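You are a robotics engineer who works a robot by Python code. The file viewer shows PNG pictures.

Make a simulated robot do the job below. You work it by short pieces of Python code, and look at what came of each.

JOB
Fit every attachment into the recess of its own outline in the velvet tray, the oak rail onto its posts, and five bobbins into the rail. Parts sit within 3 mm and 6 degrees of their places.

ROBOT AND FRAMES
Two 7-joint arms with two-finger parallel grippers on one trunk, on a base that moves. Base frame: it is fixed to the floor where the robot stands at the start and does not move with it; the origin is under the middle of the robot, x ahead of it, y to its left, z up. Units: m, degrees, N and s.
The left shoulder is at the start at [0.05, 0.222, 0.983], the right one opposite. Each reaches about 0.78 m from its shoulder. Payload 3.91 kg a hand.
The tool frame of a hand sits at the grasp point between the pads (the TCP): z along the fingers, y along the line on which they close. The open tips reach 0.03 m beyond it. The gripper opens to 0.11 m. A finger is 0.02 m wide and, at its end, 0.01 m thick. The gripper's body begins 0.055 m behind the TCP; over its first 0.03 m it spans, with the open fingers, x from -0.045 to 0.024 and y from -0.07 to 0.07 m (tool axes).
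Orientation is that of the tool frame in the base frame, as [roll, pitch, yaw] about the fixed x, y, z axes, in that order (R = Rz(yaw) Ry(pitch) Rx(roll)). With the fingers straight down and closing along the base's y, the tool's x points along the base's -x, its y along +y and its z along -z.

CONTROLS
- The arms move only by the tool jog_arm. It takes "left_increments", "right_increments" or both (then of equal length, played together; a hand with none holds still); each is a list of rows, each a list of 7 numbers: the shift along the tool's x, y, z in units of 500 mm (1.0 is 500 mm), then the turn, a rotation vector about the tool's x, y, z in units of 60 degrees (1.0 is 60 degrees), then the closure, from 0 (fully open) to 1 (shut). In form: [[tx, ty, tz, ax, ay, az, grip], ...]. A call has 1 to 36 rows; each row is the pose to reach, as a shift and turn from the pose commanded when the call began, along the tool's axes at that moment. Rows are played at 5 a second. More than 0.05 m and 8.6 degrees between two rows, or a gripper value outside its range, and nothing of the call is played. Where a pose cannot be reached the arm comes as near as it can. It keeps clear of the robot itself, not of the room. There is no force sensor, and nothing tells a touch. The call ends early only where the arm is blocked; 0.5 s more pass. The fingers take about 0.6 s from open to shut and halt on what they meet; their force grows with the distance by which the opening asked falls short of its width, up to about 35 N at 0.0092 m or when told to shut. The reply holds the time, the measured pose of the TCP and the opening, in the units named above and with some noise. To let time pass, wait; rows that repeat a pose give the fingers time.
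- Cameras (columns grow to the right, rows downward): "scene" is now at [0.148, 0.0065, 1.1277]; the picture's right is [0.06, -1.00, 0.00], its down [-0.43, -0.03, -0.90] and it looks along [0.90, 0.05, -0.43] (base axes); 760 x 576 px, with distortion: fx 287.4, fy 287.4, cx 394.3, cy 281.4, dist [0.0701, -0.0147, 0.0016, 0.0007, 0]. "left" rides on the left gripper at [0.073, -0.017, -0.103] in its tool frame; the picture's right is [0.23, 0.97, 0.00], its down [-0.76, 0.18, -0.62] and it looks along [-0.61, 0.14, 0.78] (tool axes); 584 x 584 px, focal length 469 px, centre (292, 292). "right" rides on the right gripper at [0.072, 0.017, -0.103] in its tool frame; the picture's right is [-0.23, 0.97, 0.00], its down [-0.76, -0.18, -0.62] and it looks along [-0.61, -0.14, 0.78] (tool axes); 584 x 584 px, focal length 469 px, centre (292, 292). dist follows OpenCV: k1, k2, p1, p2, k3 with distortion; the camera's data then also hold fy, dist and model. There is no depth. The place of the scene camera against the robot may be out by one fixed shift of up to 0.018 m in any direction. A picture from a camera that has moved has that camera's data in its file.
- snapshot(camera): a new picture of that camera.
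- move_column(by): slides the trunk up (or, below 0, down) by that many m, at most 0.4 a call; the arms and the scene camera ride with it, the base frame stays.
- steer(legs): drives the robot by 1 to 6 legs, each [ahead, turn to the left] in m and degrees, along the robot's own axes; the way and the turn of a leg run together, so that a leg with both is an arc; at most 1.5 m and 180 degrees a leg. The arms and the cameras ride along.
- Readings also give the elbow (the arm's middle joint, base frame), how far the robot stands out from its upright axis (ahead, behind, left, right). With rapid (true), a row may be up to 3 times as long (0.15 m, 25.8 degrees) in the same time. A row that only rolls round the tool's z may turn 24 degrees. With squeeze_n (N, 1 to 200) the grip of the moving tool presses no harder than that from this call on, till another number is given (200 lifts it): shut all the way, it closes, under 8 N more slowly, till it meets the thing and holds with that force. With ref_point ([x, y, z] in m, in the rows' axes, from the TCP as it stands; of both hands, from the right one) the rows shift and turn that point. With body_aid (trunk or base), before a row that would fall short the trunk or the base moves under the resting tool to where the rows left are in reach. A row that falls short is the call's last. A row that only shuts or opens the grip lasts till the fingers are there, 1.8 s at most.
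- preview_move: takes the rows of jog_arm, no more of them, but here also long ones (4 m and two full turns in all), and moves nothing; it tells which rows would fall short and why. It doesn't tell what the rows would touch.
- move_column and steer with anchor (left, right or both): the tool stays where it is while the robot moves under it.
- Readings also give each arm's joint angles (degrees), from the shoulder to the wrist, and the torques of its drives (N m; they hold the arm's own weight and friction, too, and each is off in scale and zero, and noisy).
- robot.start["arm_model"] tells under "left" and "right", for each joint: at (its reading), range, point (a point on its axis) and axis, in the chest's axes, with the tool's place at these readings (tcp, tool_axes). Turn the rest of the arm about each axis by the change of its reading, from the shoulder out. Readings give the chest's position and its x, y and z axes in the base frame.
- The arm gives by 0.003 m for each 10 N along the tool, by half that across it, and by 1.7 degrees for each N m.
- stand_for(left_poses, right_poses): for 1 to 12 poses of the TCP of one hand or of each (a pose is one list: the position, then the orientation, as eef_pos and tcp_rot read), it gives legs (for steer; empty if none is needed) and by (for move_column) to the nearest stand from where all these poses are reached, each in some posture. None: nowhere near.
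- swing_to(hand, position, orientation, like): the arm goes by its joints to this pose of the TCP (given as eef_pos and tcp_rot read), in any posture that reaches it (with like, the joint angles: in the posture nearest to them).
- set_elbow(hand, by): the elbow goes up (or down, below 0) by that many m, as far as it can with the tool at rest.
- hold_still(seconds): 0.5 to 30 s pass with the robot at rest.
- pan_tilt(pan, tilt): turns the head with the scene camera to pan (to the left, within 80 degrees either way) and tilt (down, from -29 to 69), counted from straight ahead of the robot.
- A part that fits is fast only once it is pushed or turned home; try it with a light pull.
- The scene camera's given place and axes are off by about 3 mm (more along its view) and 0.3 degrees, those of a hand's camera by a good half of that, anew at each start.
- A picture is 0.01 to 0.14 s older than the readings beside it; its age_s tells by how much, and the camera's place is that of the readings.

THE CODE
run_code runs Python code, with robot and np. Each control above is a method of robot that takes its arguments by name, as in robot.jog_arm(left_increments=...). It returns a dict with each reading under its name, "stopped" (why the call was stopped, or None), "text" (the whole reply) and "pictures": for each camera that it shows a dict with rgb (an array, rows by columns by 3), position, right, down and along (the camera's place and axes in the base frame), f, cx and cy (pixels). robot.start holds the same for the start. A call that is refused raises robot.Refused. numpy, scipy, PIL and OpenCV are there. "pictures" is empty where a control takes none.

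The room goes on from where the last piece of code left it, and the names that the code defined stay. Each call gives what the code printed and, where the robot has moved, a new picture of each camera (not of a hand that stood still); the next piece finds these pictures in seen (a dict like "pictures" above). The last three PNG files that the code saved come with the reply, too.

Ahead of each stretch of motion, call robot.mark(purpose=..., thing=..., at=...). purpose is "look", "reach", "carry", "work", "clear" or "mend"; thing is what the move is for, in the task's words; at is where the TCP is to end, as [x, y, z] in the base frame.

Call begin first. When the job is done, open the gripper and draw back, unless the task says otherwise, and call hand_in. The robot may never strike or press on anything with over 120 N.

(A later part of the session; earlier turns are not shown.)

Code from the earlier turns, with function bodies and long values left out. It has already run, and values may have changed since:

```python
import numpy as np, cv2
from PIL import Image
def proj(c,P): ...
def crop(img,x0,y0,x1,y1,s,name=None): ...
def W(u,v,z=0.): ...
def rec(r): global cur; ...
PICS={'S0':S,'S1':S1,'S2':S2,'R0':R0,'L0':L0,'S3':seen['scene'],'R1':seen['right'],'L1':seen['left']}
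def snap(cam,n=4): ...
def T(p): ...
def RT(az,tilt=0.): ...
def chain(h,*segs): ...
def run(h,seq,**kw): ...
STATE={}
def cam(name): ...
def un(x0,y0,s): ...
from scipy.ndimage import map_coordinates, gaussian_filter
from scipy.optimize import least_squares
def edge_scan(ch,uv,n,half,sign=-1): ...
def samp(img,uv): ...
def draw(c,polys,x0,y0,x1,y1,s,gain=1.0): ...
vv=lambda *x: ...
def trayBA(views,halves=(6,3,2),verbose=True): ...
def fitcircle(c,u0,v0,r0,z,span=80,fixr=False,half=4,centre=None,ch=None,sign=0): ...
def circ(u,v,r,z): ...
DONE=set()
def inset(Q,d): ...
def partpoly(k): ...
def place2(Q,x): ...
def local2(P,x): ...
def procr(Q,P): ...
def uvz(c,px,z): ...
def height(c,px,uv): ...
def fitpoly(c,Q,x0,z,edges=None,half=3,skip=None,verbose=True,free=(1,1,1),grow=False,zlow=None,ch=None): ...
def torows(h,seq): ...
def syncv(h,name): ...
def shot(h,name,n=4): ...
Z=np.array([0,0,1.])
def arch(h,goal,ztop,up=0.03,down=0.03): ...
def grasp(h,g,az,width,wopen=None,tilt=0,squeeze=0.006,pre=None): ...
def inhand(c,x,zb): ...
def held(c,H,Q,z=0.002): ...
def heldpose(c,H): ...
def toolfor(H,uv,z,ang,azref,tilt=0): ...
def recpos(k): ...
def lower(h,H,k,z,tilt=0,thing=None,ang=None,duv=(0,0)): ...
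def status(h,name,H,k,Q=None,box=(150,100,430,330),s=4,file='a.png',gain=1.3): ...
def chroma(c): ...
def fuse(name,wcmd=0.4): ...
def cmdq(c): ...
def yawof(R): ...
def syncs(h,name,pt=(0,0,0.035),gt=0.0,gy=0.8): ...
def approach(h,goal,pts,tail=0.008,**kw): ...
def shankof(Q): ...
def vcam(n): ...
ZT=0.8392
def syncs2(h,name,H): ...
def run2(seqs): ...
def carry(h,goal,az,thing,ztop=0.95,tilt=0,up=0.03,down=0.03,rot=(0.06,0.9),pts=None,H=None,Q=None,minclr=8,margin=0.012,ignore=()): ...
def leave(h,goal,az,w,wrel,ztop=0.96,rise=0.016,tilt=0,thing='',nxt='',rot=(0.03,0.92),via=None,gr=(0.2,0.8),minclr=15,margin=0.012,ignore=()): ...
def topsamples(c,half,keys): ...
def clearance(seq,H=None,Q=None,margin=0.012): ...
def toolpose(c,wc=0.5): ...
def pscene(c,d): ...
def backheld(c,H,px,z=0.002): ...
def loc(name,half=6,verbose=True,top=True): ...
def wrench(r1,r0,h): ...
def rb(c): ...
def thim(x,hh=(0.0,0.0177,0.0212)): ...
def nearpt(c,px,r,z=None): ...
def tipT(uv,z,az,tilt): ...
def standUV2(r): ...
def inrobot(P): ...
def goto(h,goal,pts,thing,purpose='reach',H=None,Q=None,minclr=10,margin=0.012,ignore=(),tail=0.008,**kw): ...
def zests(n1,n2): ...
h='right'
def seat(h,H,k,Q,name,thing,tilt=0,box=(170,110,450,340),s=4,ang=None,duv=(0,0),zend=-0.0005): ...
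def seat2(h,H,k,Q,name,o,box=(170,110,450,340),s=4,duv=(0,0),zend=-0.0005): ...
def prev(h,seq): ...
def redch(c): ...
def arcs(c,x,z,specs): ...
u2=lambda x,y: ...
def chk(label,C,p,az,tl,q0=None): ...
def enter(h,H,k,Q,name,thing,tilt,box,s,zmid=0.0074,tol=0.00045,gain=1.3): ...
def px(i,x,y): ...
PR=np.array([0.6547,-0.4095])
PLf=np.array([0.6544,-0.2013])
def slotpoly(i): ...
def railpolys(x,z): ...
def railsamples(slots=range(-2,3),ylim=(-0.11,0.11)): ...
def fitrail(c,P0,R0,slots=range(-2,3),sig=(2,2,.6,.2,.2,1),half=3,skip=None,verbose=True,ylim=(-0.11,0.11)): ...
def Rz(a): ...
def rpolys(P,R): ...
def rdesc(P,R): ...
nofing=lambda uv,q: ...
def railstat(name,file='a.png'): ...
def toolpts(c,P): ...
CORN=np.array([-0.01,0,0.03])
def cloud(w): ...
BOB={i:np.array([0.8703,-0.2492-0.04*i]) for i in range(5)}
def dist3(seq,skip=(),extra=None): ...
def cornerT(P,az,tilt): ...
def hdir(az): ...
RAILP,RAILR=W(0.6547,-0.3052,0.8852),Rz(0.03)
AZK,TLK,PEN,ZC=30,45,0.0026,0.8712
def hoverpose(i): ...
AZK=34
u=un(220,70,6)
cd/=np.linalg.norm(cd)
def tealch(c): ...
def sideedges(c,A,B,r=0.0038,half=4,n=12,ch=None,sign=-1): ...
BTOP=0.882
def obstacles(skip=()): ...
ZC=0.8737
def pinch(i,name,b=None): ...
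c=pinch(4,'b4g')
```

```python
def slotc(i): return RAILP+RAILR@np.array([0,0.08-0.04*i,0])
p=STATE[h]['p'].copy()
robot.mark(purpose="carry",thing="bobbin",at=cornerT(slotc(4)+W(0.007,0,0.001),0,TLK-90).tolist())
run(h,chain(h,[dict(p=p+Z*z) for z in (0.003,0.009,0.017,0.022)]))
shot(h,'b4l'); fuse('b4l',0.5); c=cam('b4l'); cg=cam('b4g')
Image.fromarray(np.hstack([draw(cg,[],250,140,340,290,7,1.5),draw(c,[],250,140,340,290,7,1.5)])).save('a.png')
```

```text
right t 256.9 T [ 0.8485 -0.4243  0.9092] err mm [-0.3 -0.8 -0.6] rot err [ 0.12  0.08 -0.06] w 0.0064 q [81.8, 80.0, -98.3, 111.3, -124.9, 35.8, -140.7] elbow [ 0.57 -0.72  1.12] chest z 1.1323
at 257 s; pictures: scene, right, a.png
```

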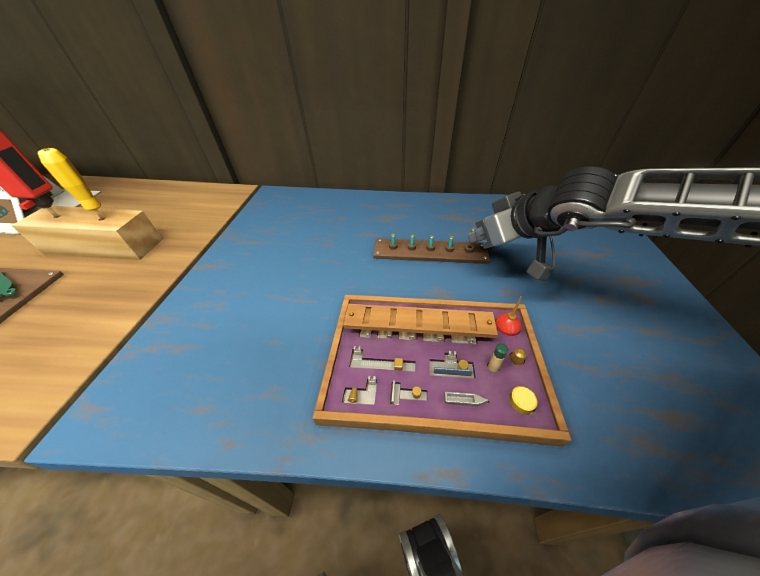

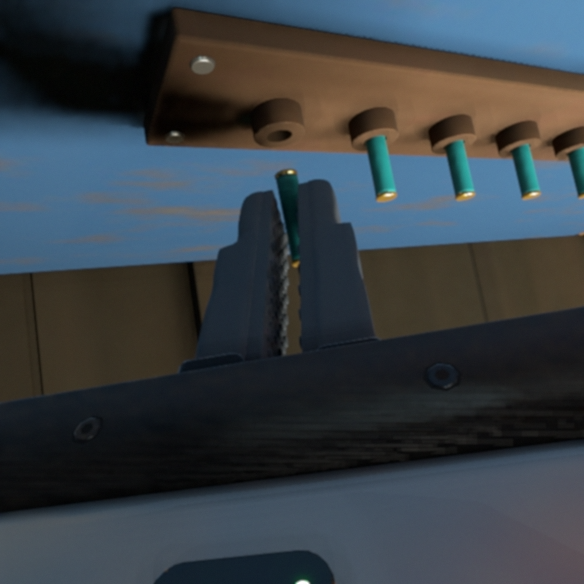

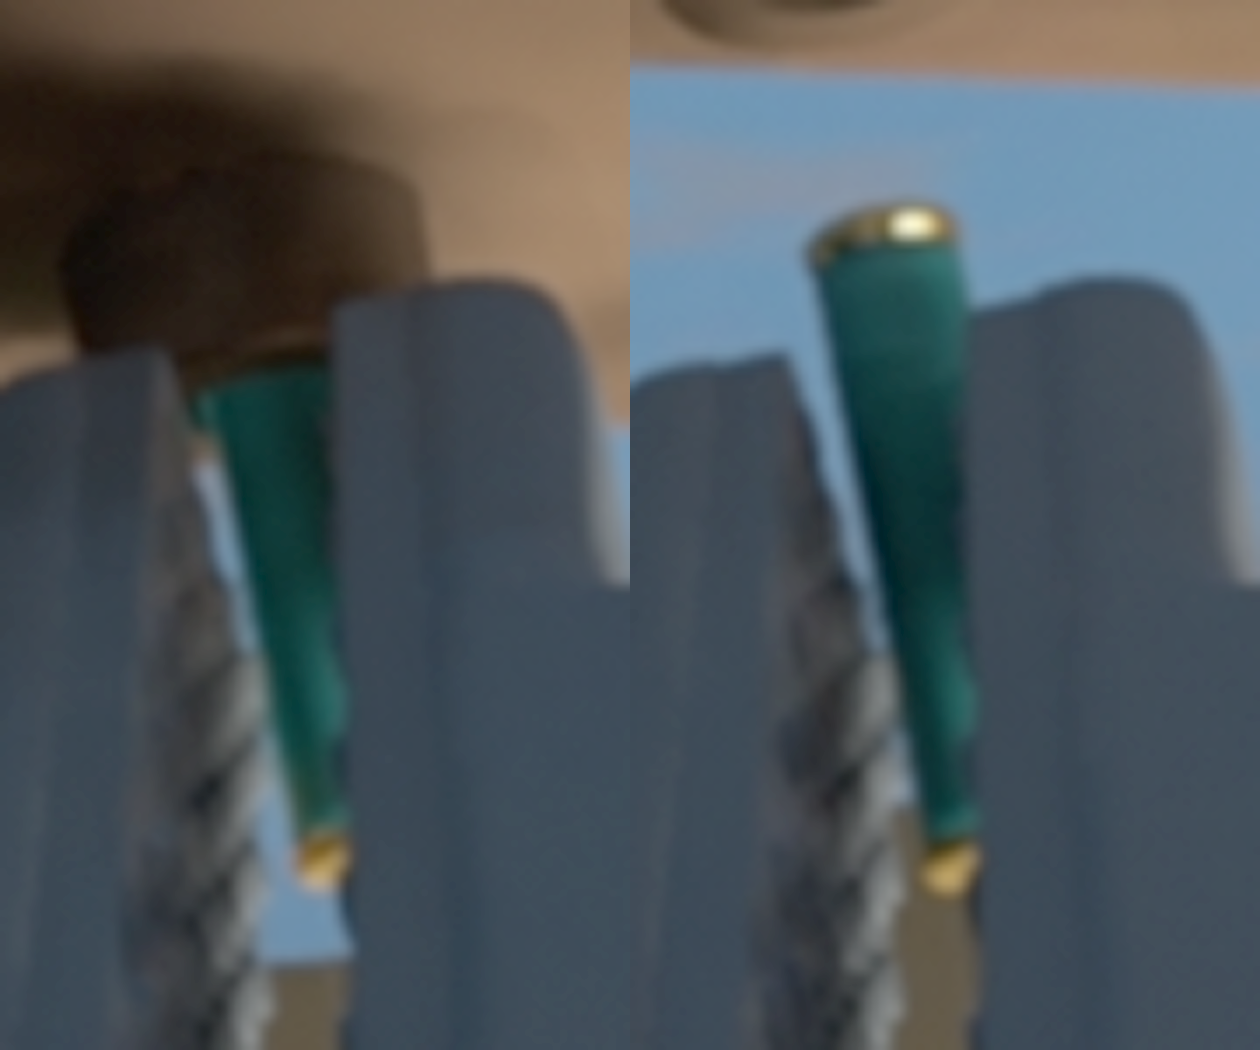

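```python
open('lib15.py','a').write('''
RB=0.0036
def bobframe():
    R=RT(0,TLK); return R.T@Z,R.T@W(1,0,0),R.T@W(0,1,0)     # axis, forward, lateral in tool axes
def bobends(b):
    """b: pen, s0 (bottom), s1 (top), y at the pinch, slope; tool axes"""
    ea,ef,el=bobframe(); A=CORN-b['pen']*ef+b['y']*el
    a=ea+b['sl']*el+b.get('pitch',0)*ef
    return A+b['s0']*a,A+b['s1']*a
def bobpolys(c,b):
    p,R=c['tp']; A,B=bobends(b); A=p+R@A; B=p+R@B; a=(B-A)/np.linalg.norm(B-A); lat=np.cross(a,A-c['position']); lat/=np.linalg.norm(lat); n=np.cross(a,lat)
    t=np.linspace(0,2*np.pi,32)[:,None]; ring=RB*(np.cos(t)*lat+np.sin(t)*n)
    return [(A+ring,(255,0,0)),(B+ring,(255,0,0)),(np.array([A+RB*lat,B+RB*lat]),(255,0,0)),(np.array([A-RB*lat,B-RB*lat]),(255,0,0))]
def coledge(c,uv,N,half):
    """edge between the colours on both sides, in linear light"""
    lin=(c['rgb'].astype(np.float32)/255)**1.6*255; t=np.arange(-half,half+.01,0.25); out=[]
    pr=np.stack([samp(lin,uv+x*N) for x in t],1); g=np.linalg.norm(gaussian_filter(np.gradient(pr,axis=1),(0,2,0)),axis=2)
    i=g.argmax(1); r=np.arange(len(uv)); idx=np.clip(i[:,None]+np.arange(-5,6)[None],0,len(t)-1); wv=np.clip(g[r[:,None],idx]-0.5*g[r,i][:,None],0,None)+1e-9
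    return (wv*t[idx]).sum(1)/wv.sum(1),g[r,i]
def fitbob(c,b,half=3,verbose=True):
    b=dict(b); p,R=c['tp']
    def geo(b):
        A,B=bobends(b); A=p+R@A; B=p+R@B; a=(B-A)/np.linalg.norm(B-A); lat=np.cross(a,A-c['position']); lat/=np.linalg.norm(lat)
        if lat@(R@bobframe()[2])<0: lat=-lat
        n=np.cross(a,lat); n*=np.sign(n@(c['position']-A))
        sl=-np.sign(lat@c['right']); P=[];D=[];G=[]
        for s in np.linspace(0.0025,0.015,10): P.append(A+s*a+sl*RB*lat); D.append(sl*lat); G.append(0)
        for s in np.linspace(0.002,0.004,4): P.append(A+s*a-sl*RB*lat); D.append(-sl*lat); G.append(1)
        for t in np.radians(np.linspace(-40,40,7)): P.append(A+(RB-0.0002)*(np.cos(t)*n+np.sin(t)*lat)); D.append(-a); G.append(2)
        return np.array(P),np.array(D),np.array(G)
    keys=('y','sl','s0')
    for hf in (half,2.2):
        P,D,G=geo(b); uv=proj(c,P); N=proj(c,P+1e-4*D)-uv; N/=np.linalg.norm(N,axis=1,keepdims=True)
        o,g=coledge(c,uv,N,hf); X=uv+o[:,None]*N; x0=np.array([b[k] for k in keys])*[1000,57,1000]
        up=lambda x:dict(b,**dict(zip(keys,x[:3]/[1000,57,1000])))
        e=lambda x:((proj(c,geo(up(x))[0])-X)*N).sum(1)+np.where(G<2,x[3],0)
        s=least_squares(lambda x:np.r_[e(x),x[1]*0.5,x[3]*0.5],np.r_[x0,0],loss='cauchy',f_scale=0.4); res=e(s.x); b=up(s.x)
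    if verbose: print('bob',{k:round(float(v)*(57.3 if k in('sl','pitch') else 1000),2) for k,v in b.items()},'grow px',s.x[3].round(2),'res',[np.abs(res[G==k]).mean().round(2) for k in range(3)])
    return b
''')
exec(open('lib15.py').read().split('RB=0.0036')[1].join(['RB=0.0036','']))
b4=dict(pen=0.0024,s0=-0.0228,s1=0.0082,y=0.0003,sl=0.)
b4=fitbob(c,b4,half=4)
Image.fromarray(draw(c,bobpolys(c,b4),255,155,330,280,9,1.5)).save('a.png')
```

```text
bob {'pen': 2.4, 's0': -22.31, 's1': 8.2, 'y': 0.17, 'sl': 1.96} grow px 0.14 res [np.float64(0.09), np.float64(0.04), np.float64(0.97)]
at 257 s; pictures: a.png
```

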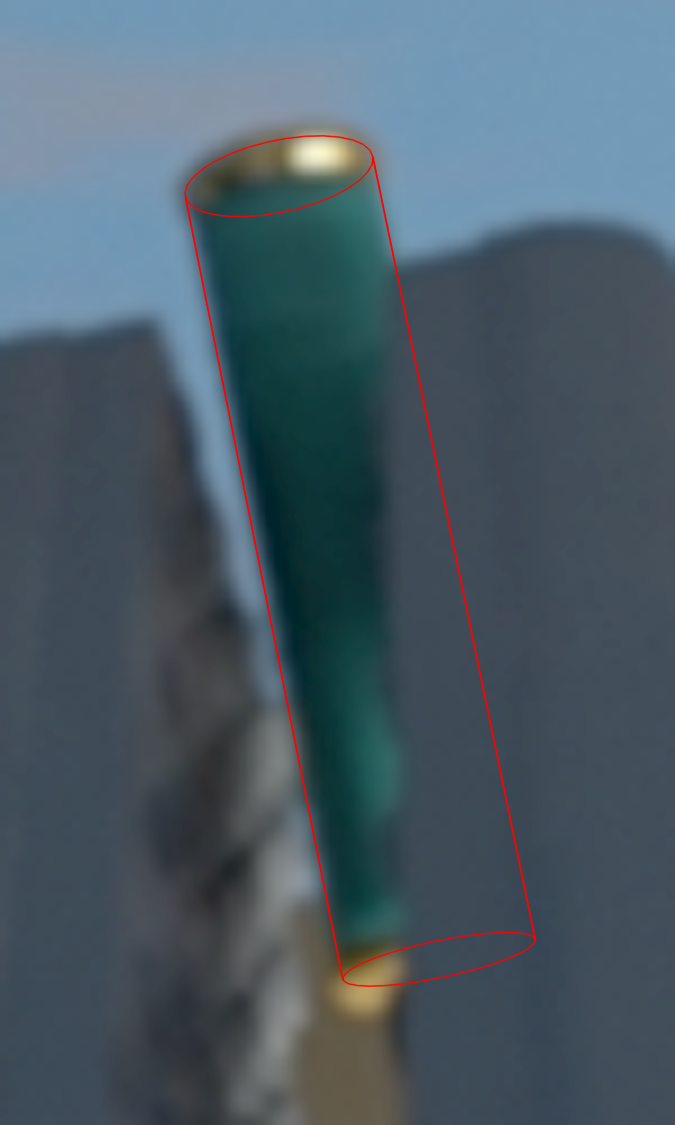

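```python
b4.update(s0=-0.0228,s1=0.0091)
open('lib15.py','a').write('''
TLP=TLK-90
def placepose(b,i,dz,P=None,R=None):
    """tool pose that puts the bobbin's middle dz above the rail's top over slot i"""
    P=RAILP if P is None else P; R=RAILR if R is None else R
    A,B=bobends(b); az=np.degrees(np.arctan2(R[1,0],R[0,0]))-8-np.degrees(b['sl'])
    return P+R@np.array([0,0.08-0.04*i,dz])-RT(az,TLP)@((A+B)/2),az
def bobcloud(b):
    A,B=bobends(b); ea,ef,el=bobframe()
    return np.array([A+f*(B-A)+RB*d for f in (0,.5,1) for d in (ef,-ef,el,-el)])
def bobcarry(b,i,lift=0.0):
    tp,az=placepose(b,i,0.0036+0.0035); p=STATE[h]['p'].copy(); d=tp-p; d[2]=0
    first=[dict(p=p+Z*z) for z in (0.003,0.009,0.017)] if lift else []
    p=p+Z*(0.017 if lift else 0)
    pts=[p+Z*0.025,np.r_[(p+0.2*d)[:2],0.955],np.r_[(p+0.85*d)[:2],0.965],tp+Z*0.025,tp]
    seq=chain(h,*([first] if lift else []),*approach(h,tp,pts,tail=0.006,az=az,tilt=TLP,rot=(0.04,0.86),vstart=0.009))
    t=prev(h,seq); cl=dist3(seq[len(first):],skip=('bob%d'%i,),extra=bobcloud(b)); print(len(seq),cl,t)
    if 'every row' not in t or min([v[0] for k,v in cl.items() if k in('spout','needle','oil') or k.startswith('bob')]+[99])<15: return False
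    robot.mark(purpose="carry",thing="bobbin",at=(tp-Z*0.0045).tolist()); run(h,seq); return True
def bobstat(name,b,i,refit=False):
    shot(h,name); fuse(name,0.5); c=cam(name)
    skip=lambda uv,q:((uv[:,0]>205)&(uv[:,0]<365)&(uv[:,1]>150))|np.array([any(abs(y-(0.08-0.04*j))<0.008 for j in range(5) if j==i or 'bob%d'%j in DONE) for y in q[:,1]])
    P,R=fitrail(c,RAILP,RAILR,sig=(1.2,1.2,.8,.2,.2,.3),half=5,skip=skip)
    if refit: b.update(fitbob(c,b))
    pt,Rt=c['tp']; A,B=[R.T@(pt+Rt@x-P)-[0,0.08-0.04*i,0] for x in bobends(b)]
    print('rail seen at',(1000*T(P-RAILP)).round(2),'middle in slot frame',(500*(A+B)).round(2),'yaw',np.degrees((B-A)[1]/0.032).round(2),'pitch',np.degrees((B-A)[2]/0.032).round(2),'corner above rail',round(1000*(R.T@(pt+Rt@CORN-P))[2],2))
    Image.fromarray(draw(c,rpolys(P,R)+bobpolys(c,b),200,110,390,300,5,1.3)).save('a.png')
    return c,P,R,(A+B)/2,np.degrees((B-A)[1]/0.032)
''')
exec('TLP=TLK-90'+open('lib15.py').read().split('TLP=TLK-90')[1])
if bobcarry(b4,4):
    c,P,R,off,yw=bobstat('b4p',b4,4)
```

```text
18 {'spout': (34.7, 0.2), 'oil': (31.7, 17.0), 'pinR': (12.8, 17.0), 'bob3': (34.3, 0.0), 'cup4': (27.5, 0.0), 'rail': (3.5, 17.0), 'tray': (15.7, 17.0)} every row is in reach
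right t 260.8 T [ 0.6762 -0.3843  0.9172] err mm [ 0.5  1.5 -1. ] rot err [-0.14  0.    0.17] w 0.0064 q [86.1, 55.2, -99.2, 89.9, -53.3, 100.7, -119.5] elbow [ 0.65 -0.62  1.11] chest z 1.1311
rail [-0.71 -0.3  -0.03 -0.06  0.03  0.16  0.16 -0.12 -0.12] {0: (40, 0.01), 1: (35, 0.03), 2: (24, 0.1), 3: (24, 0.16), 4: (8, 0.05), 5: (8, 0.06)} sd [0.07 0.08 0.24 0.17 0.19 0.07]
rail seen at [-0.71 -0.3  -0.03] middle in slot frame [0.33 0.7  6.97] yaw 0.05 pitch -0.0 corner above rail 4.57
at 261 s; pictures: scene, right, a.png
```

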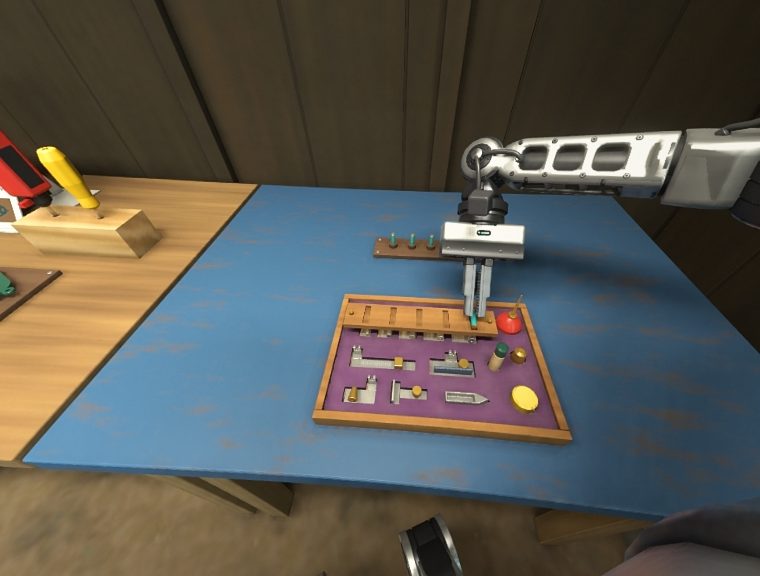

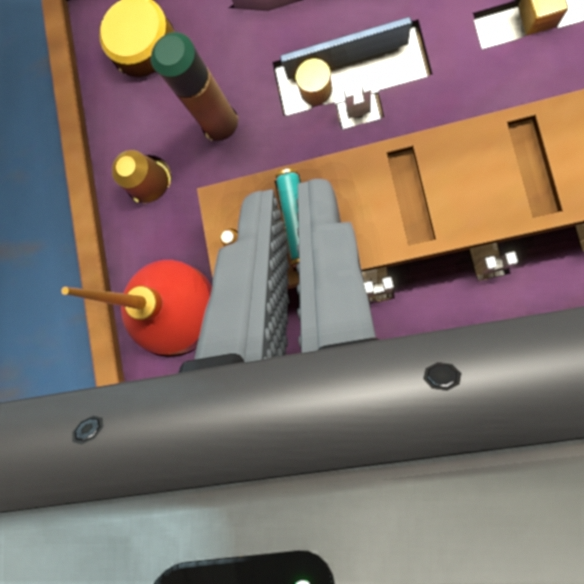

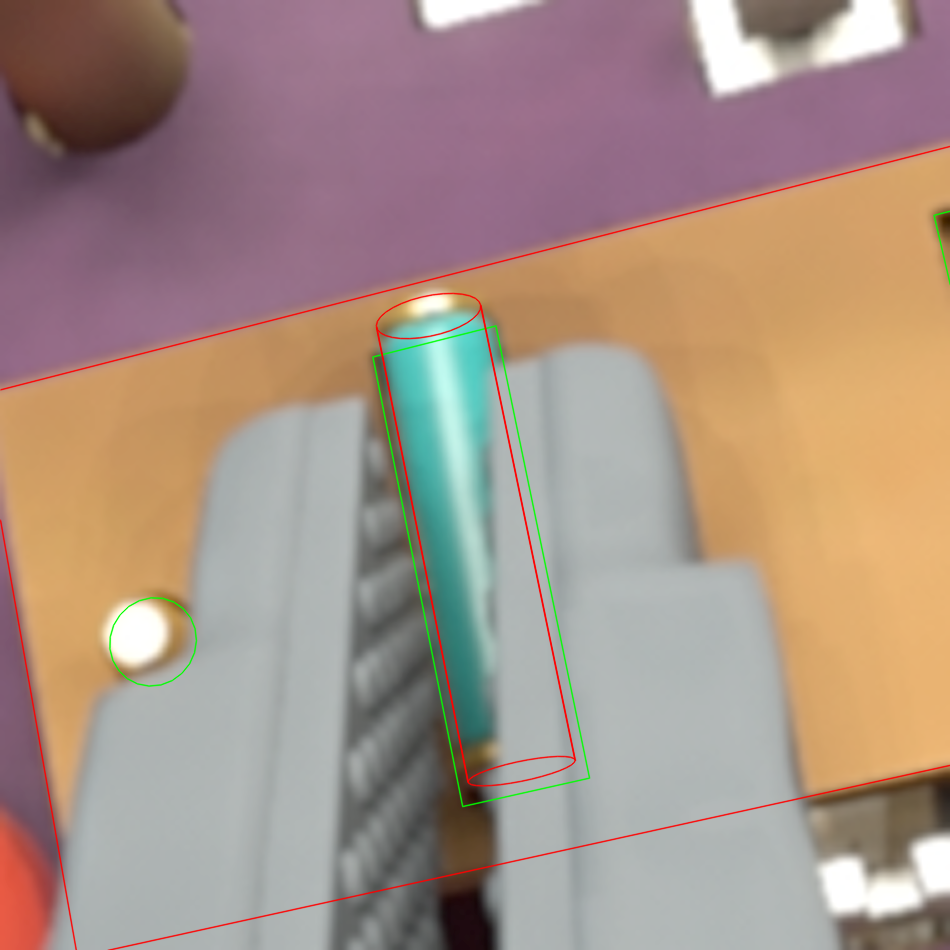

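```python
cl_=cam('b4l')
Image.fromarray(np.hstack([draw(cl_,bobpolys(cl_,b4),255,155,330,280,9,1.5),draw(c,bobpolys(c,b4),255,155,330,280,9,1.0)])).save('a.png')
def axprofile(c,b,lat=-0.0020):
    p,R=c['tp']; A,B=bobends(b); A=p+R@A; B=p+R@B; a=(B-A)/np.linalg.norm(B-A); l=R@bobframe()[2]; n=np.cross(a,l); n*=np.sign(n@(c['position']-A))
    s=np.arange(-0.003,0.036,0.0001); P=A+s[:,None]*a+lat*l+np.sqrt(RB**2-lat**2)*n
    return s*1000,samp(c['rgb'],proj(c,P))
for cc in (cl_,c):
    s,col=axprofile(cc,b4); t=(col[:,1]-col[:,0])/(col[:,1]+col[:,0]+10); on=np.where((t>0.12)&(col[:,1]>0.9*col[:,2]))[0]; print('teal from',s[on[0]].round(2),'to',s[on[-1]].round(2))
```

```text
teal from 1.7 to 30.5
teal from 1.6 to 30.0
at 261 s; pictures: a.png
```

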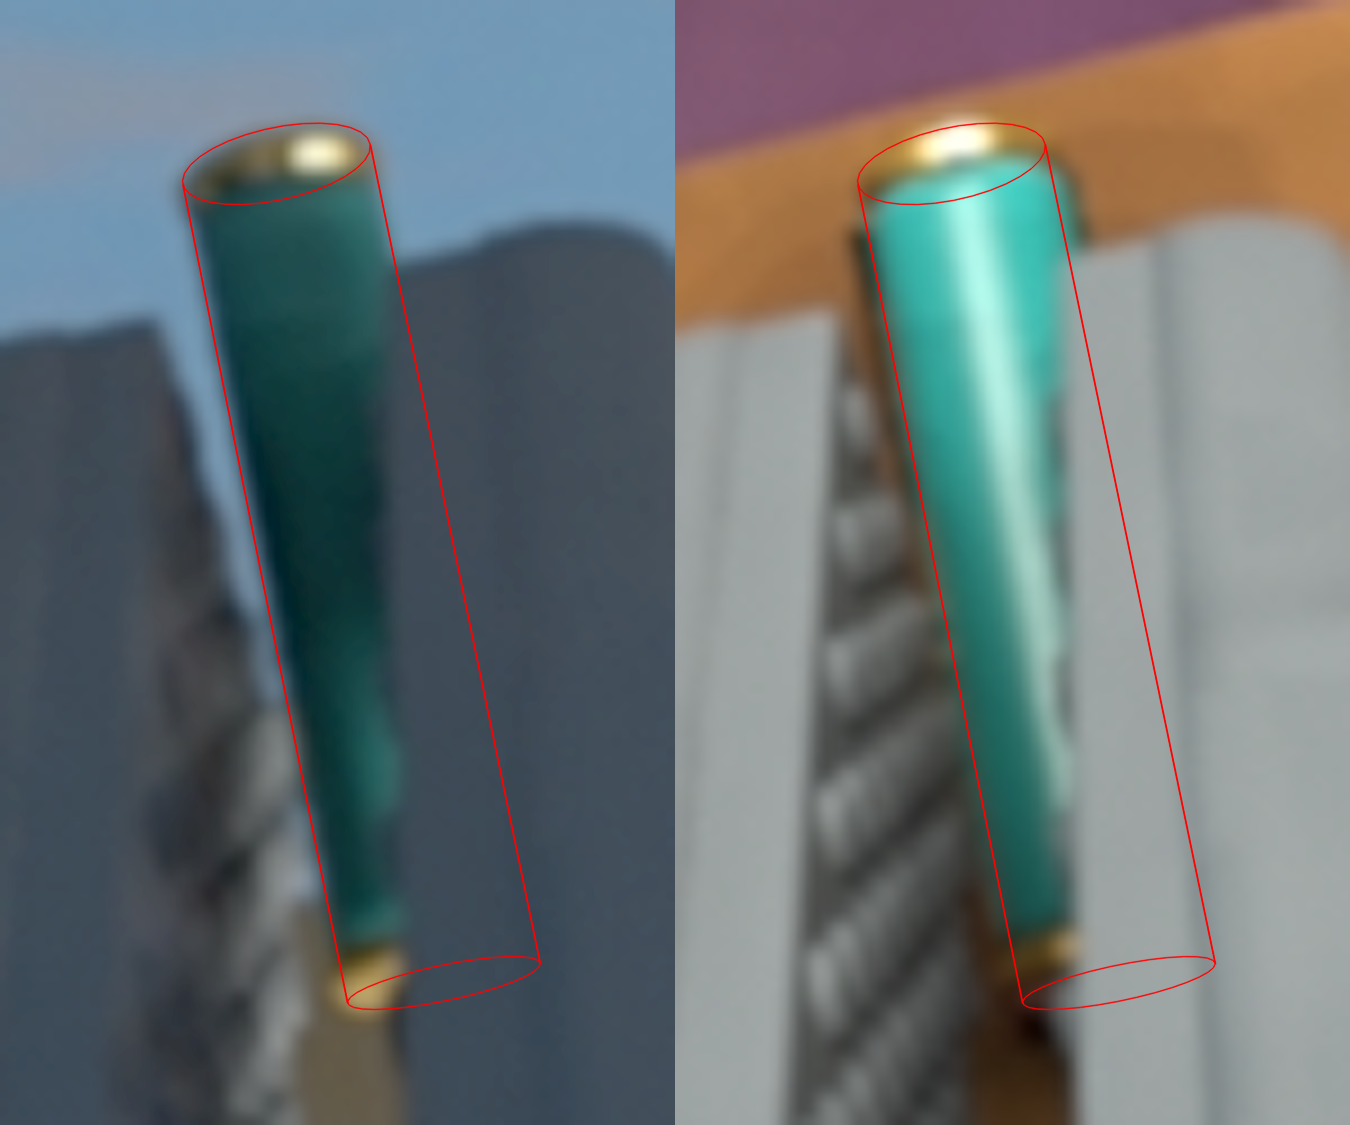

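```python
b4['s0']-=0.00015; b4['s1']-=0.00015; b4['y']+=0.00012
def bobdown(c,P,R,b,i,zc=0.0004,n=3):
    pt,Rt=c['tp']; A,B=bobends(b); m=R.T@(pt+Rt@((A+B)/2)-P)-[0,0.08-0.04*i,0]; zc0=(R.T@(pt+Rt@CORN-P))[2]
    a=R.T@Rt@(B-A); yw=np.degrees(a[1]/a[0]); d=R@np.array([-m[0],-m[1],zc-zc0]); p0=STATE[h]['p'].copy(); az0=STATE[h]['az']; az=az0-(yw if abs(yw)>0.4 else 0)
    d=d+(RT(az0,TLP)-RT(az,TLP))@((A+B)/2); print('move',(1000*T(d)).round(2),'turn',round(az-az0,2))
    robot.mark(purpose="carry",thing="bobbin",at=(p0+d).tolist())
    run(h,chain(h,[dict(p=p0+d*[1,1,f],az=az) for f in ((0.2,0.6,1) if n==3 else (0.5,1))]))
r0=cur; bobdown(c,P,R,b4,4)
c,P,R,off,yw=bobstat('b4q',b4,4); print(wrench(cur,r0,h))
s,col=axprofile(c,b4); t=(col[:,1]-col[:,0])/(col[:,1]+col[:,0]+10); on=np.where((t>0.12)&(col[:,1]>0.9*col[:,2]))[0]; print('teal from',s[on[0]].round(2),'to',s[on[-1]].round(2))
```

```text
move [-0.18 -0.83 -4.17] turn 0.0
right t 261.7 T [ 0.6769 -0.3868  0.9153] err mm [ 1.3 -0.1  1.3] rot err [-0.28  0.01  0.41] w 0.0064 q [85.6, 55.2, -99.3, 89.8, -53.6, 100.4, -119.9] elbow [ 0.65 -0.62  1.11] chest z 1.1311
rail [-0.88 -0.62  0.16 -0.07  0.03  0.27  0.16 -0.11 -0.12] {0: (42, 0.02), 1: (33, 0.03), 2: (24, 0.07), 3: (24, 0.16), 4: (8, 0.05), 5: (8, 0.17)} sd [0.07 0.08 0.22 0.17 0.19 0.07]
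rail seen at [-0.88 -0.62  0.16] middle in slot frame [ 0.25 -0.4   3.11] yaw 0.06 pitch -0.01 corner above rail 0.71
(array([ 0.28, -0.39, -0.29, -0.65,  0.13,  0.07, -0.07]), array([-4.2, -1.6,  1. ]), array([ 0.171, -0.839, -0.291]))
teal from 1.9 to 30.1
at 262 s; pictures: scene, right, a.png
```

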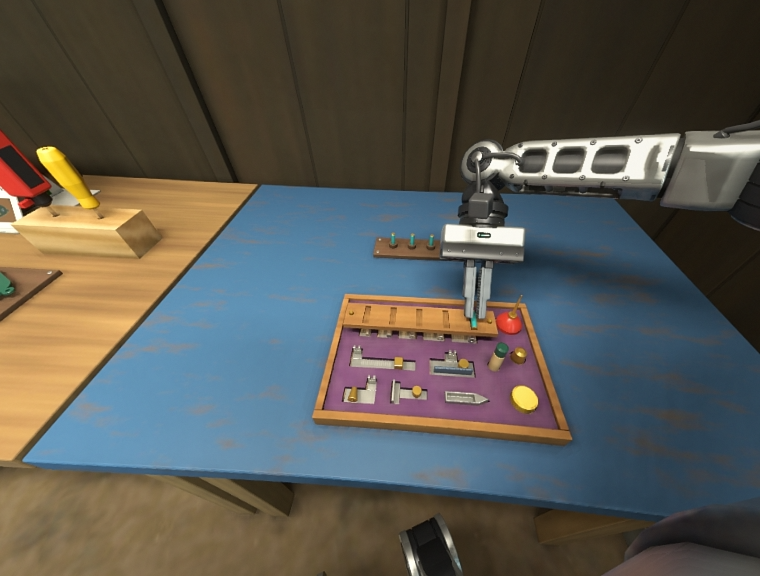

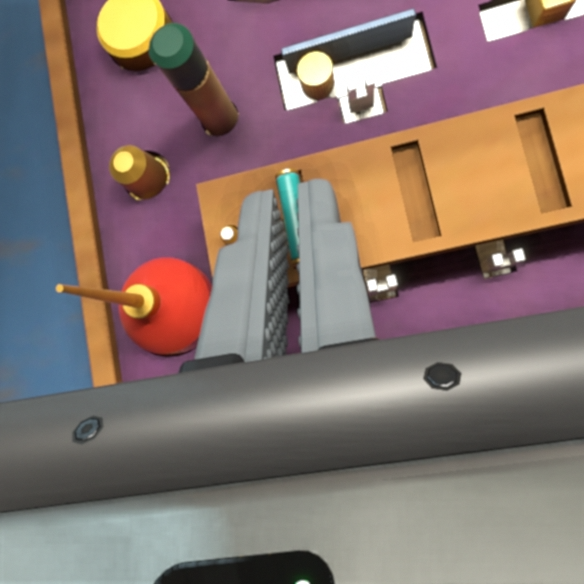

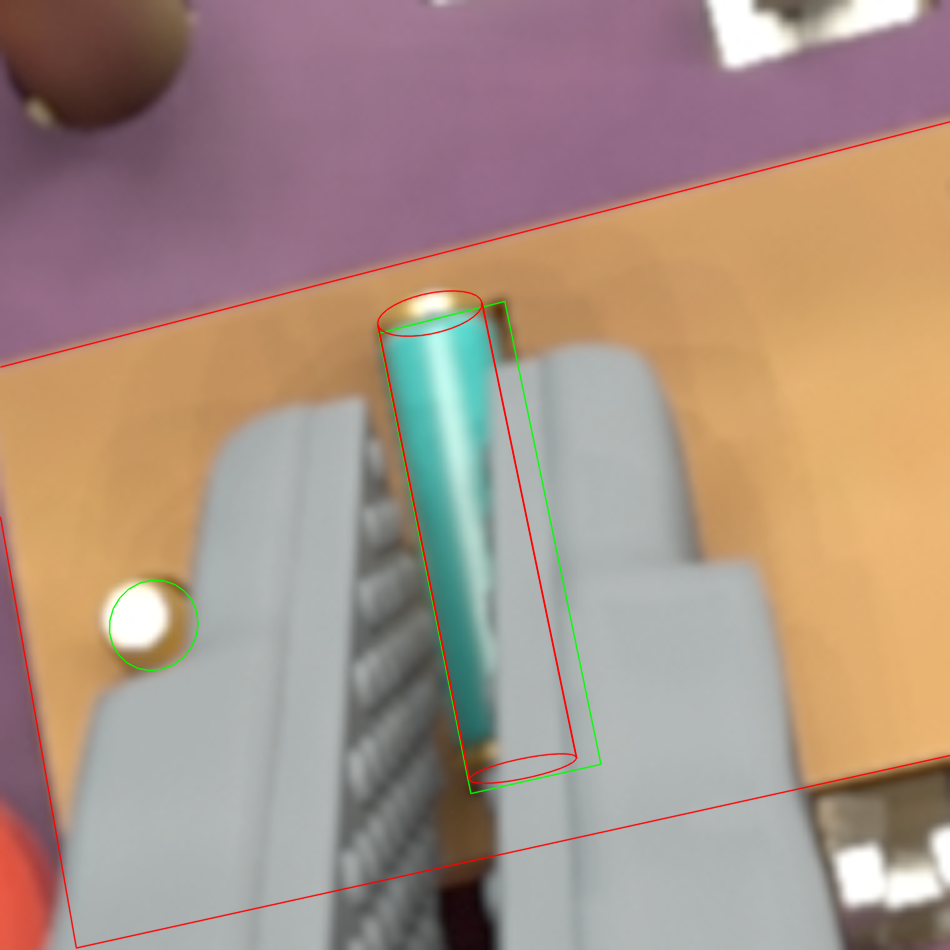

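```python
p0=STATE[h]['p'].copy(); d=W(-0.0002,0.0002,-0.0008)
robot.mark(purpose="clear",thing="bobbin",at=(p0+d).tolist())
run(h,chain(h,[dict(p=p0+d),dict(p=p0+d,w=0.013)]))
def afterrel(name,i):
    shot(h,name); fuse(name,0.5); c=cam(name)
    skip=lambda uv,q:((uv[:,0]>195)&(uv[:,0]<375)&(uv[:,1]>150))|np.array([any(abs(y-(0.08-0.04*j))<0.008 for j in range(5) if j==i or 'bob%d'%j in DONE) for y in q[:,1]])
    P,R=fitrail(c,RAILP,RAILR,sig=(1.2,1.2,.8,.2,.2,.3),half=5,skip=skip)
    t=np.linspace(0,2*np.pi,32); y=0.08-0.04*i; zc=-0.0003
    ring=lambda x:P+np.c_[np.full(32,x),y+RB*np.cos(t),zc+RB*np.sin(t)]@R.T
    Image.fromarray(np.hstack([draw(c,[],245,150,335,290,7,1.2),draw(c,[rpolys(P,R)[1+(4-i)],(ring(-0.016),(255,0,0)),(ring(0.016),(255,0,0))],245,150,335,290,7,1.2)])).save('a.png')
    return c,P,R
c,P,R=afterrel('b4r',4)
```

```text
right t 262.4 T [ 0.677  -0.3867  0.915 ] err mm [ 1.6 -0.2  1.8] rot err [-0.21  0.11  0.34] w 0.0133 q [85.6, 55.2, -99.3, 89.7, -53.6, 100.3, -120.0] elbow [ 0.65 -0.62  1.11] chest z 1.1311
rail [-0.95 -0.5   0.08 -0.05  0.07  0.24  0.19 -0.11 -0.14] {0: (42, 0.01), 1: (31, 0.04), 2: (24, 0.09), 3: (24, 0.17), 4: (8, 0.05), 5: (8, 0.13)} sd [0.07 0.08 0.22 0.17 0.19 0.08]
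at 263 s; pictures: scene, right, a.png
```

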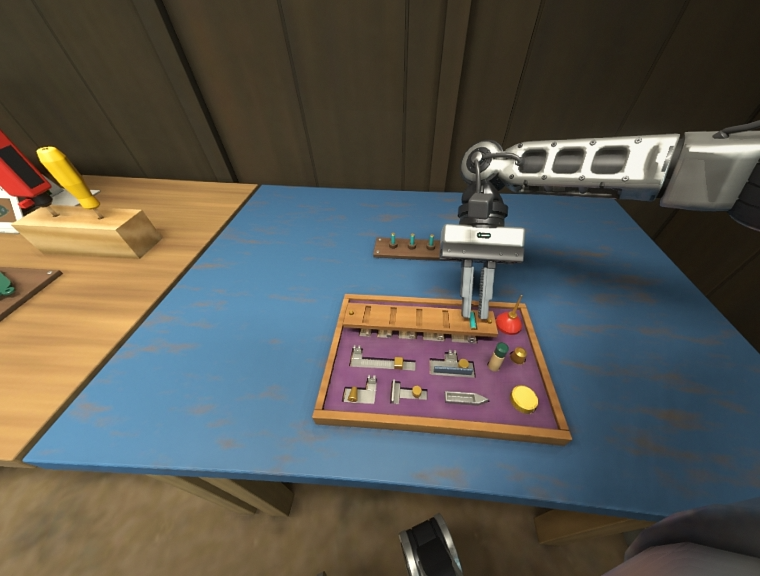

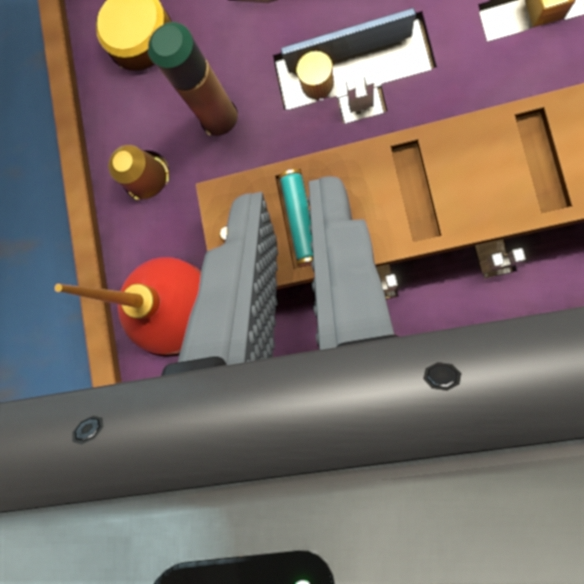

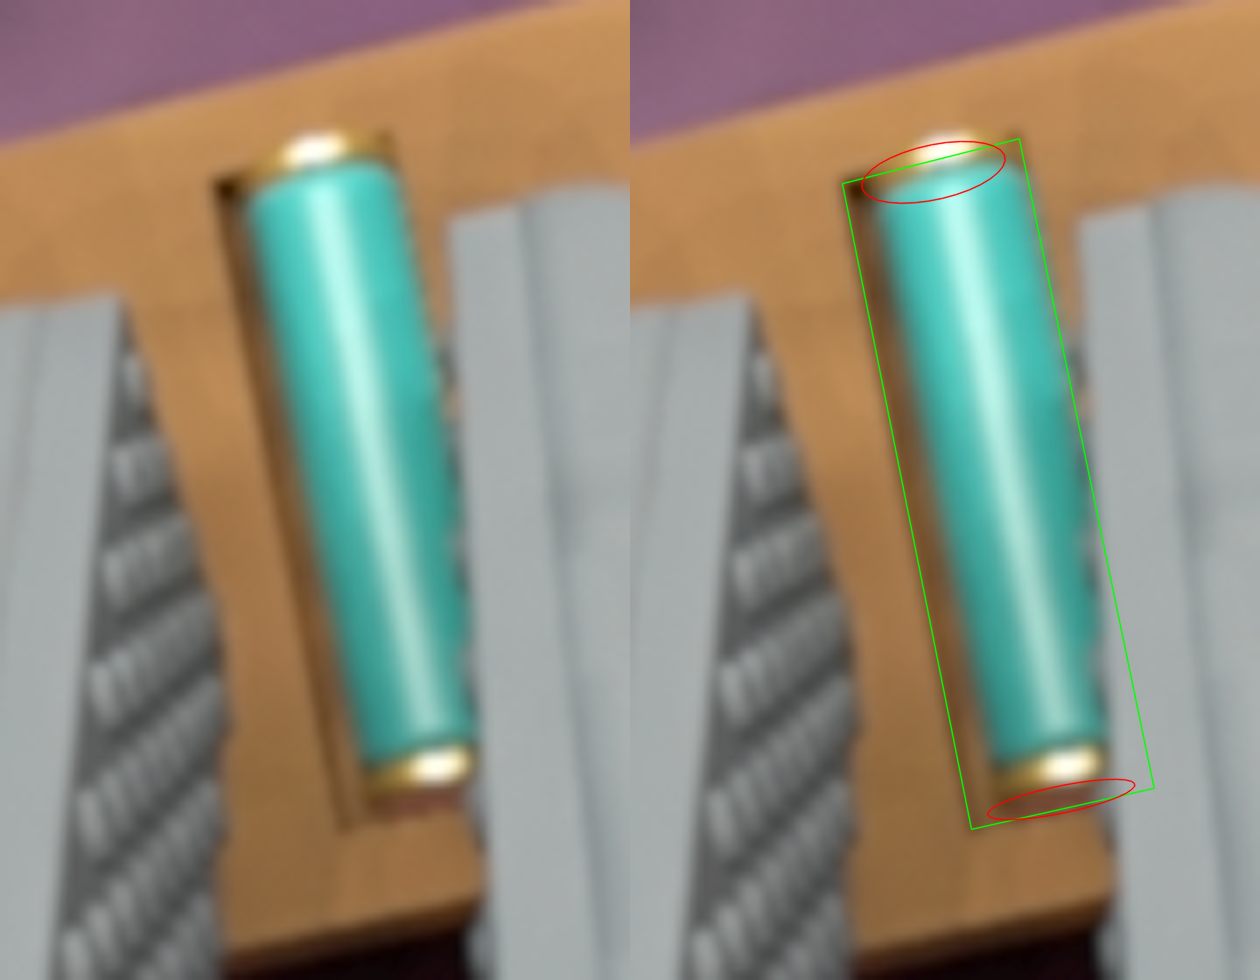

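```python
DONE.add('bob4')
def tobob(i,azk,name):
    global AZK
    AZK=azk; goal=hoverpose(i); p=STATE[h]['p'].copy(); d=goal-p; d[2]=0
    first=[dict(p=p+Z*0.005),dict(p=p+Z*0.014)]
    pts=[p+Z*0.032,np.r_[(p+0.15*d)[:2],0.965],np.r_[(p+0.85*d)[:2],0.96],goal+Z*0.025+0.02*d,goal]
    seq=chain(h,first,*approach(h,goal,pts,tail=0.006,az=azk,tilt=TLK,w=0.024,rot=(0.05,0.9),gr=(0.2,0.8)))
    t=prev(h,seq); cl=dist3(seq); print(len(seq),cl,t)
    if 'every row' not in t or min([v[0] for k,v in cl.items() if k in('spout','needle','oil') or (k.startswith('bob') and k!='bob%d'%i)]+[99])<18: return None
    robot.mark(purpose="reach",thing="bobbin",at=cornerT(W(*(BOB[i]+PEN*hdir(azk)),ZC),azk,TLK).tolist())
    run(h,seq); shot(h,name); fuse(name,0.5); c=cam(name)
    for j in range(i,max(-1,i-3),-1):
        lat,e0,e1,g0,g1=sideedges(c,W(*BOB[j],0.866),W(*BOB[j],0.8785))
        m=(e0+e1)/2; print(j,'lat dir',T(lat).round(2),'centre off',np.median(m).round(2),'slope deg',np.degrees(np.polyfit(np.linspace(0,12.5,12),m,1)[0]).round(2),'dia',(7.6+np.median(e1-e0)).round(2))
    Image.fromarray(draw(c,[(circ(*BOB[j],0.0037,0.8825),(255,0,0)) for j in range(i+1)]+[(circ(*BOB[j],0.009,0.8592),(0,255,0)) for j in range(5)],140,90,500,250,4,1.4)).save('a.png')
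    sc=snap('scene',6); PICS['S'+name]=sc; Image.fromarray(crop(sc['rgb'],335,285,535,350,7)).save('b.png')
    return c
c=tobob(3,38,'b3h')
```

```text
20 {'spout': (25.0, 19.0), 'oil': (27.2, 0.0), 'pinR': (7.9, 0.0), 'bob2': (27.6, 19.0), 'cup3': (23.2, 19.0), 'bob3': (12.0, 19.0), 'cup4': (21.0, 19.0), 'rail': (4.7, 0.0), 'tray': (16.9, 0.0), 'board': (28.4, 19.0)} every row is in reach
right t 266.8 T [ 0.8465 -0.3884  0.9068] err mm [ 0.2 -0.5 -1. ] rot err [-0.07  0.2   0.27] w 0.0229 q [84.1, 75.0, -100.5, 110.3, -124.3, 35.8, -141.3] elbow [ 0.59 -0.7   1.12] chest z 1.1312
3 lat dir [-0.53  0.85  0.  ] centre off 0.14 slope deg 0.44 dia 6.62
2 lat dir [-0.68  0.73  0.  ] centre off 0.27 slope deg -0.32 dia 6.76
1 lat dir [-0.78  0.63  0.  ] centre off 0.39 slope deg 0.17 dia 6.68
at 267 s; pictures: scene, right, a.png, b.png
```

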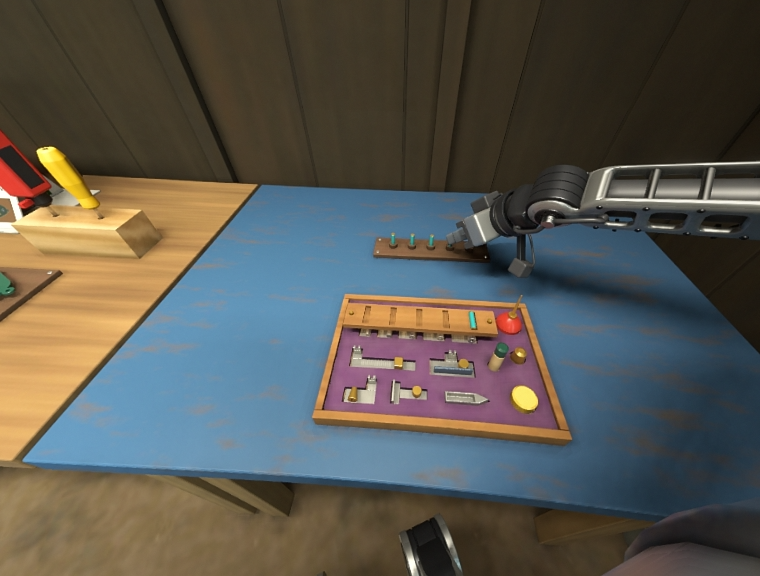

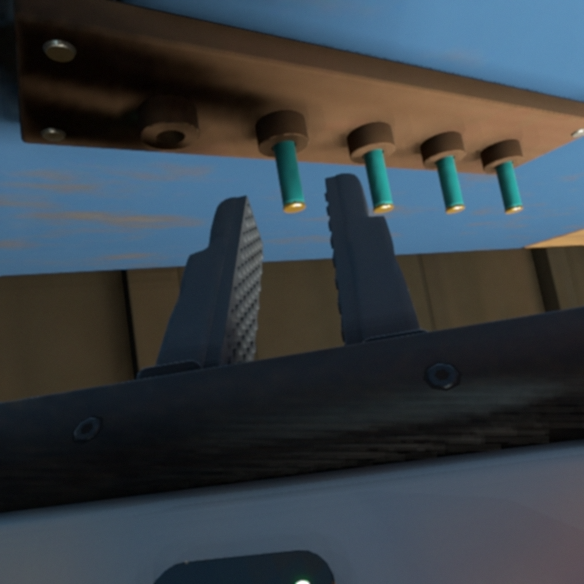

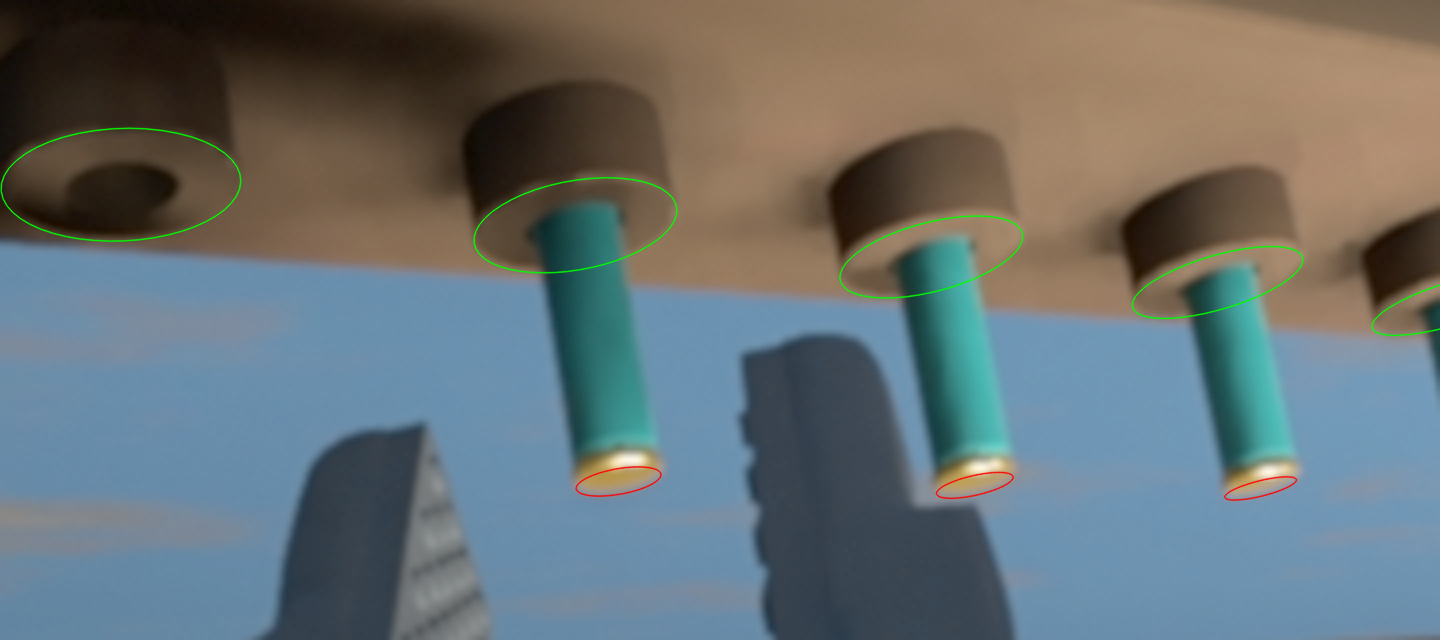

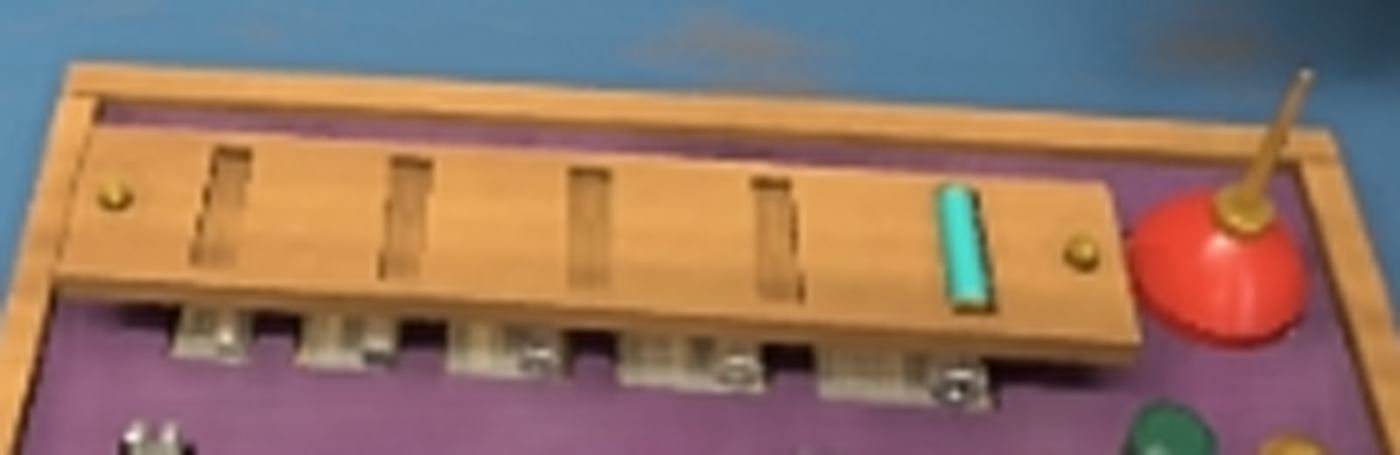

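```python
open('lib15.py','a').write('''
def fitbob2(c,b,incup=False,verbose=True):
    """side edges and ends of the teal band"""
    b=dict(b); p,R=c['tp']; r=gaussian_filter(c['rgb'].astype(np.float32),(0.4,0.4,0)); ch=(r[...,1]-r[...,0]) if not incup else tealch(c)
    for hf in (4,2.5):
        A,B=bobends(b); A=p+R@A; B=p+R@B; a=(B-A)/np.linalg.norm(B-A); s0=0.0105 if incup else 0.003; s1=0.0285; n=18
        lat,e0,e1,g0,g1=sideedges(c,A+s0*a,A+s1*a,r=RB-0.0001,half=hf,n=n,ch=ch); sg=np.sign(lat@(R@bobframe()[2]))
        left=-(e0 if sg>0 else e1)*-1*sg; s=np.linspace(s0,s1,n)+b['s0']
        f=least_squares(lambda x:x[0]+x[1]*s*17.45-left,[0,0],loss='cauchy',f_scale=0.08); x=f.x
        b['y']+=x[0]/1000; b['sl']+=np.radians(x[1])
    s,col=axprofile(c,b); t=(col[:,1]-col[:,0])/(col[:,1]+col[:,0]+10); on=np.where((t>0.12)&(col[:,1]>0.9*col[:,2]))[0]; t0,t1=s[on[0]],s[on[-1]]
    ds=(t1-30.25 if incup else (t0+t1)/2-15.95)/1000; b['s0']+=ds; b['s1']+=ds
    if verbose: print('bob',{k:round(float(v)*(57.3 if k=='sl' else 1000),2) for k,v in b.items()},'teal',round(t0,1),round(t1,1),'res',np.abs(f.fun).mean().round(2))
    return b
''')
exec('def fitbob2'+open('lib15.py').read().split('def fitbob2')[1])
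B0=dict(pen=0.0025,s0=-0.0232,s1=0.0087,y=0.0,sl=0.)
fitbob2(cam('b4g'),B0,True); fitbob2(cam('b4l'),B0,True); fitbob2(cam('b4p'),B0); fitbob2(cam('b4q'),B0); print(b4)
syncs(h,'b3h',pt=CORN,gt=0.6)
c=pinch(3,'b3g'); b3=fitbob2(c,B0,True)
Image.fromarray(draw(c,bobpolys(c,b3),255,155,330,280,9,1.5)).save('b.png')
```

```text
bob {'pen': 2.5, 's0': -23.05, 's1': 8.85, 'y': 0.45, 'sl': 1.72} teal 8.5 30.4 res 0.06
bob {'pen': 2.5, 's0': -22.55, 's1': 9.35, 'y': 0.45, 'sl': 1.77} teal 2.0 30.9 res 0.05
bob {'pen': 2.5, 's0': -22.95, 's1': 8.95, 'y': 0.13, 'sl': 1.62} teal 2.0 30.4 res 0.05
bob {'pen': 2.5, 's0': -22.85, 's1': 9.05, 'y': 0.12, 'sl': 1.39} teal 2.1 30.5 res 0.03
{'pen': 0.0024, 's0': -0.02295, 's1': 0.00895, 'y': np.float64(0.0002875921966407666), 'sl': np.float64(0.034215602703254806)}
sync [-0.12  0.14 -0.37] [-0.06  0.16  0.29]
{'spout': (26.1, 0.0), 'oil': (25.5, 4.0), 'cup2': (23.3, 2.0), 'bob2': (23.1, 0.5), 'cup3': (2.7, 4.0), 'cup4': (9.1, 2.0), 'tray': (20.0, 4.0), 'board': (8.4, 4.0), 'table': (20.4, 4.0)}
right t 269.1 T [ 0.8487 -0.3849  0.8862] err mm [-1.2  0.2 -1.6] rot err [-0.07  0.2  -0.23] w 0.007 q [81.3, 73.2, -100.8, 108.4, -128.6, 33.9, -137.6] elbow [ 0.6  -0.69  1.11] chest z 1.1312
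corner [ 0.8715 -0.3673  0.8732] pen 2.33
bob {'pen': 2.5, 's0': -23.35, 's1': 8.55, 'y': 0.52, 'sl': 1.65} teal 7.8 30.1 res 0.06
at 269 s; pictures: scene, right, a.png, b.png
```

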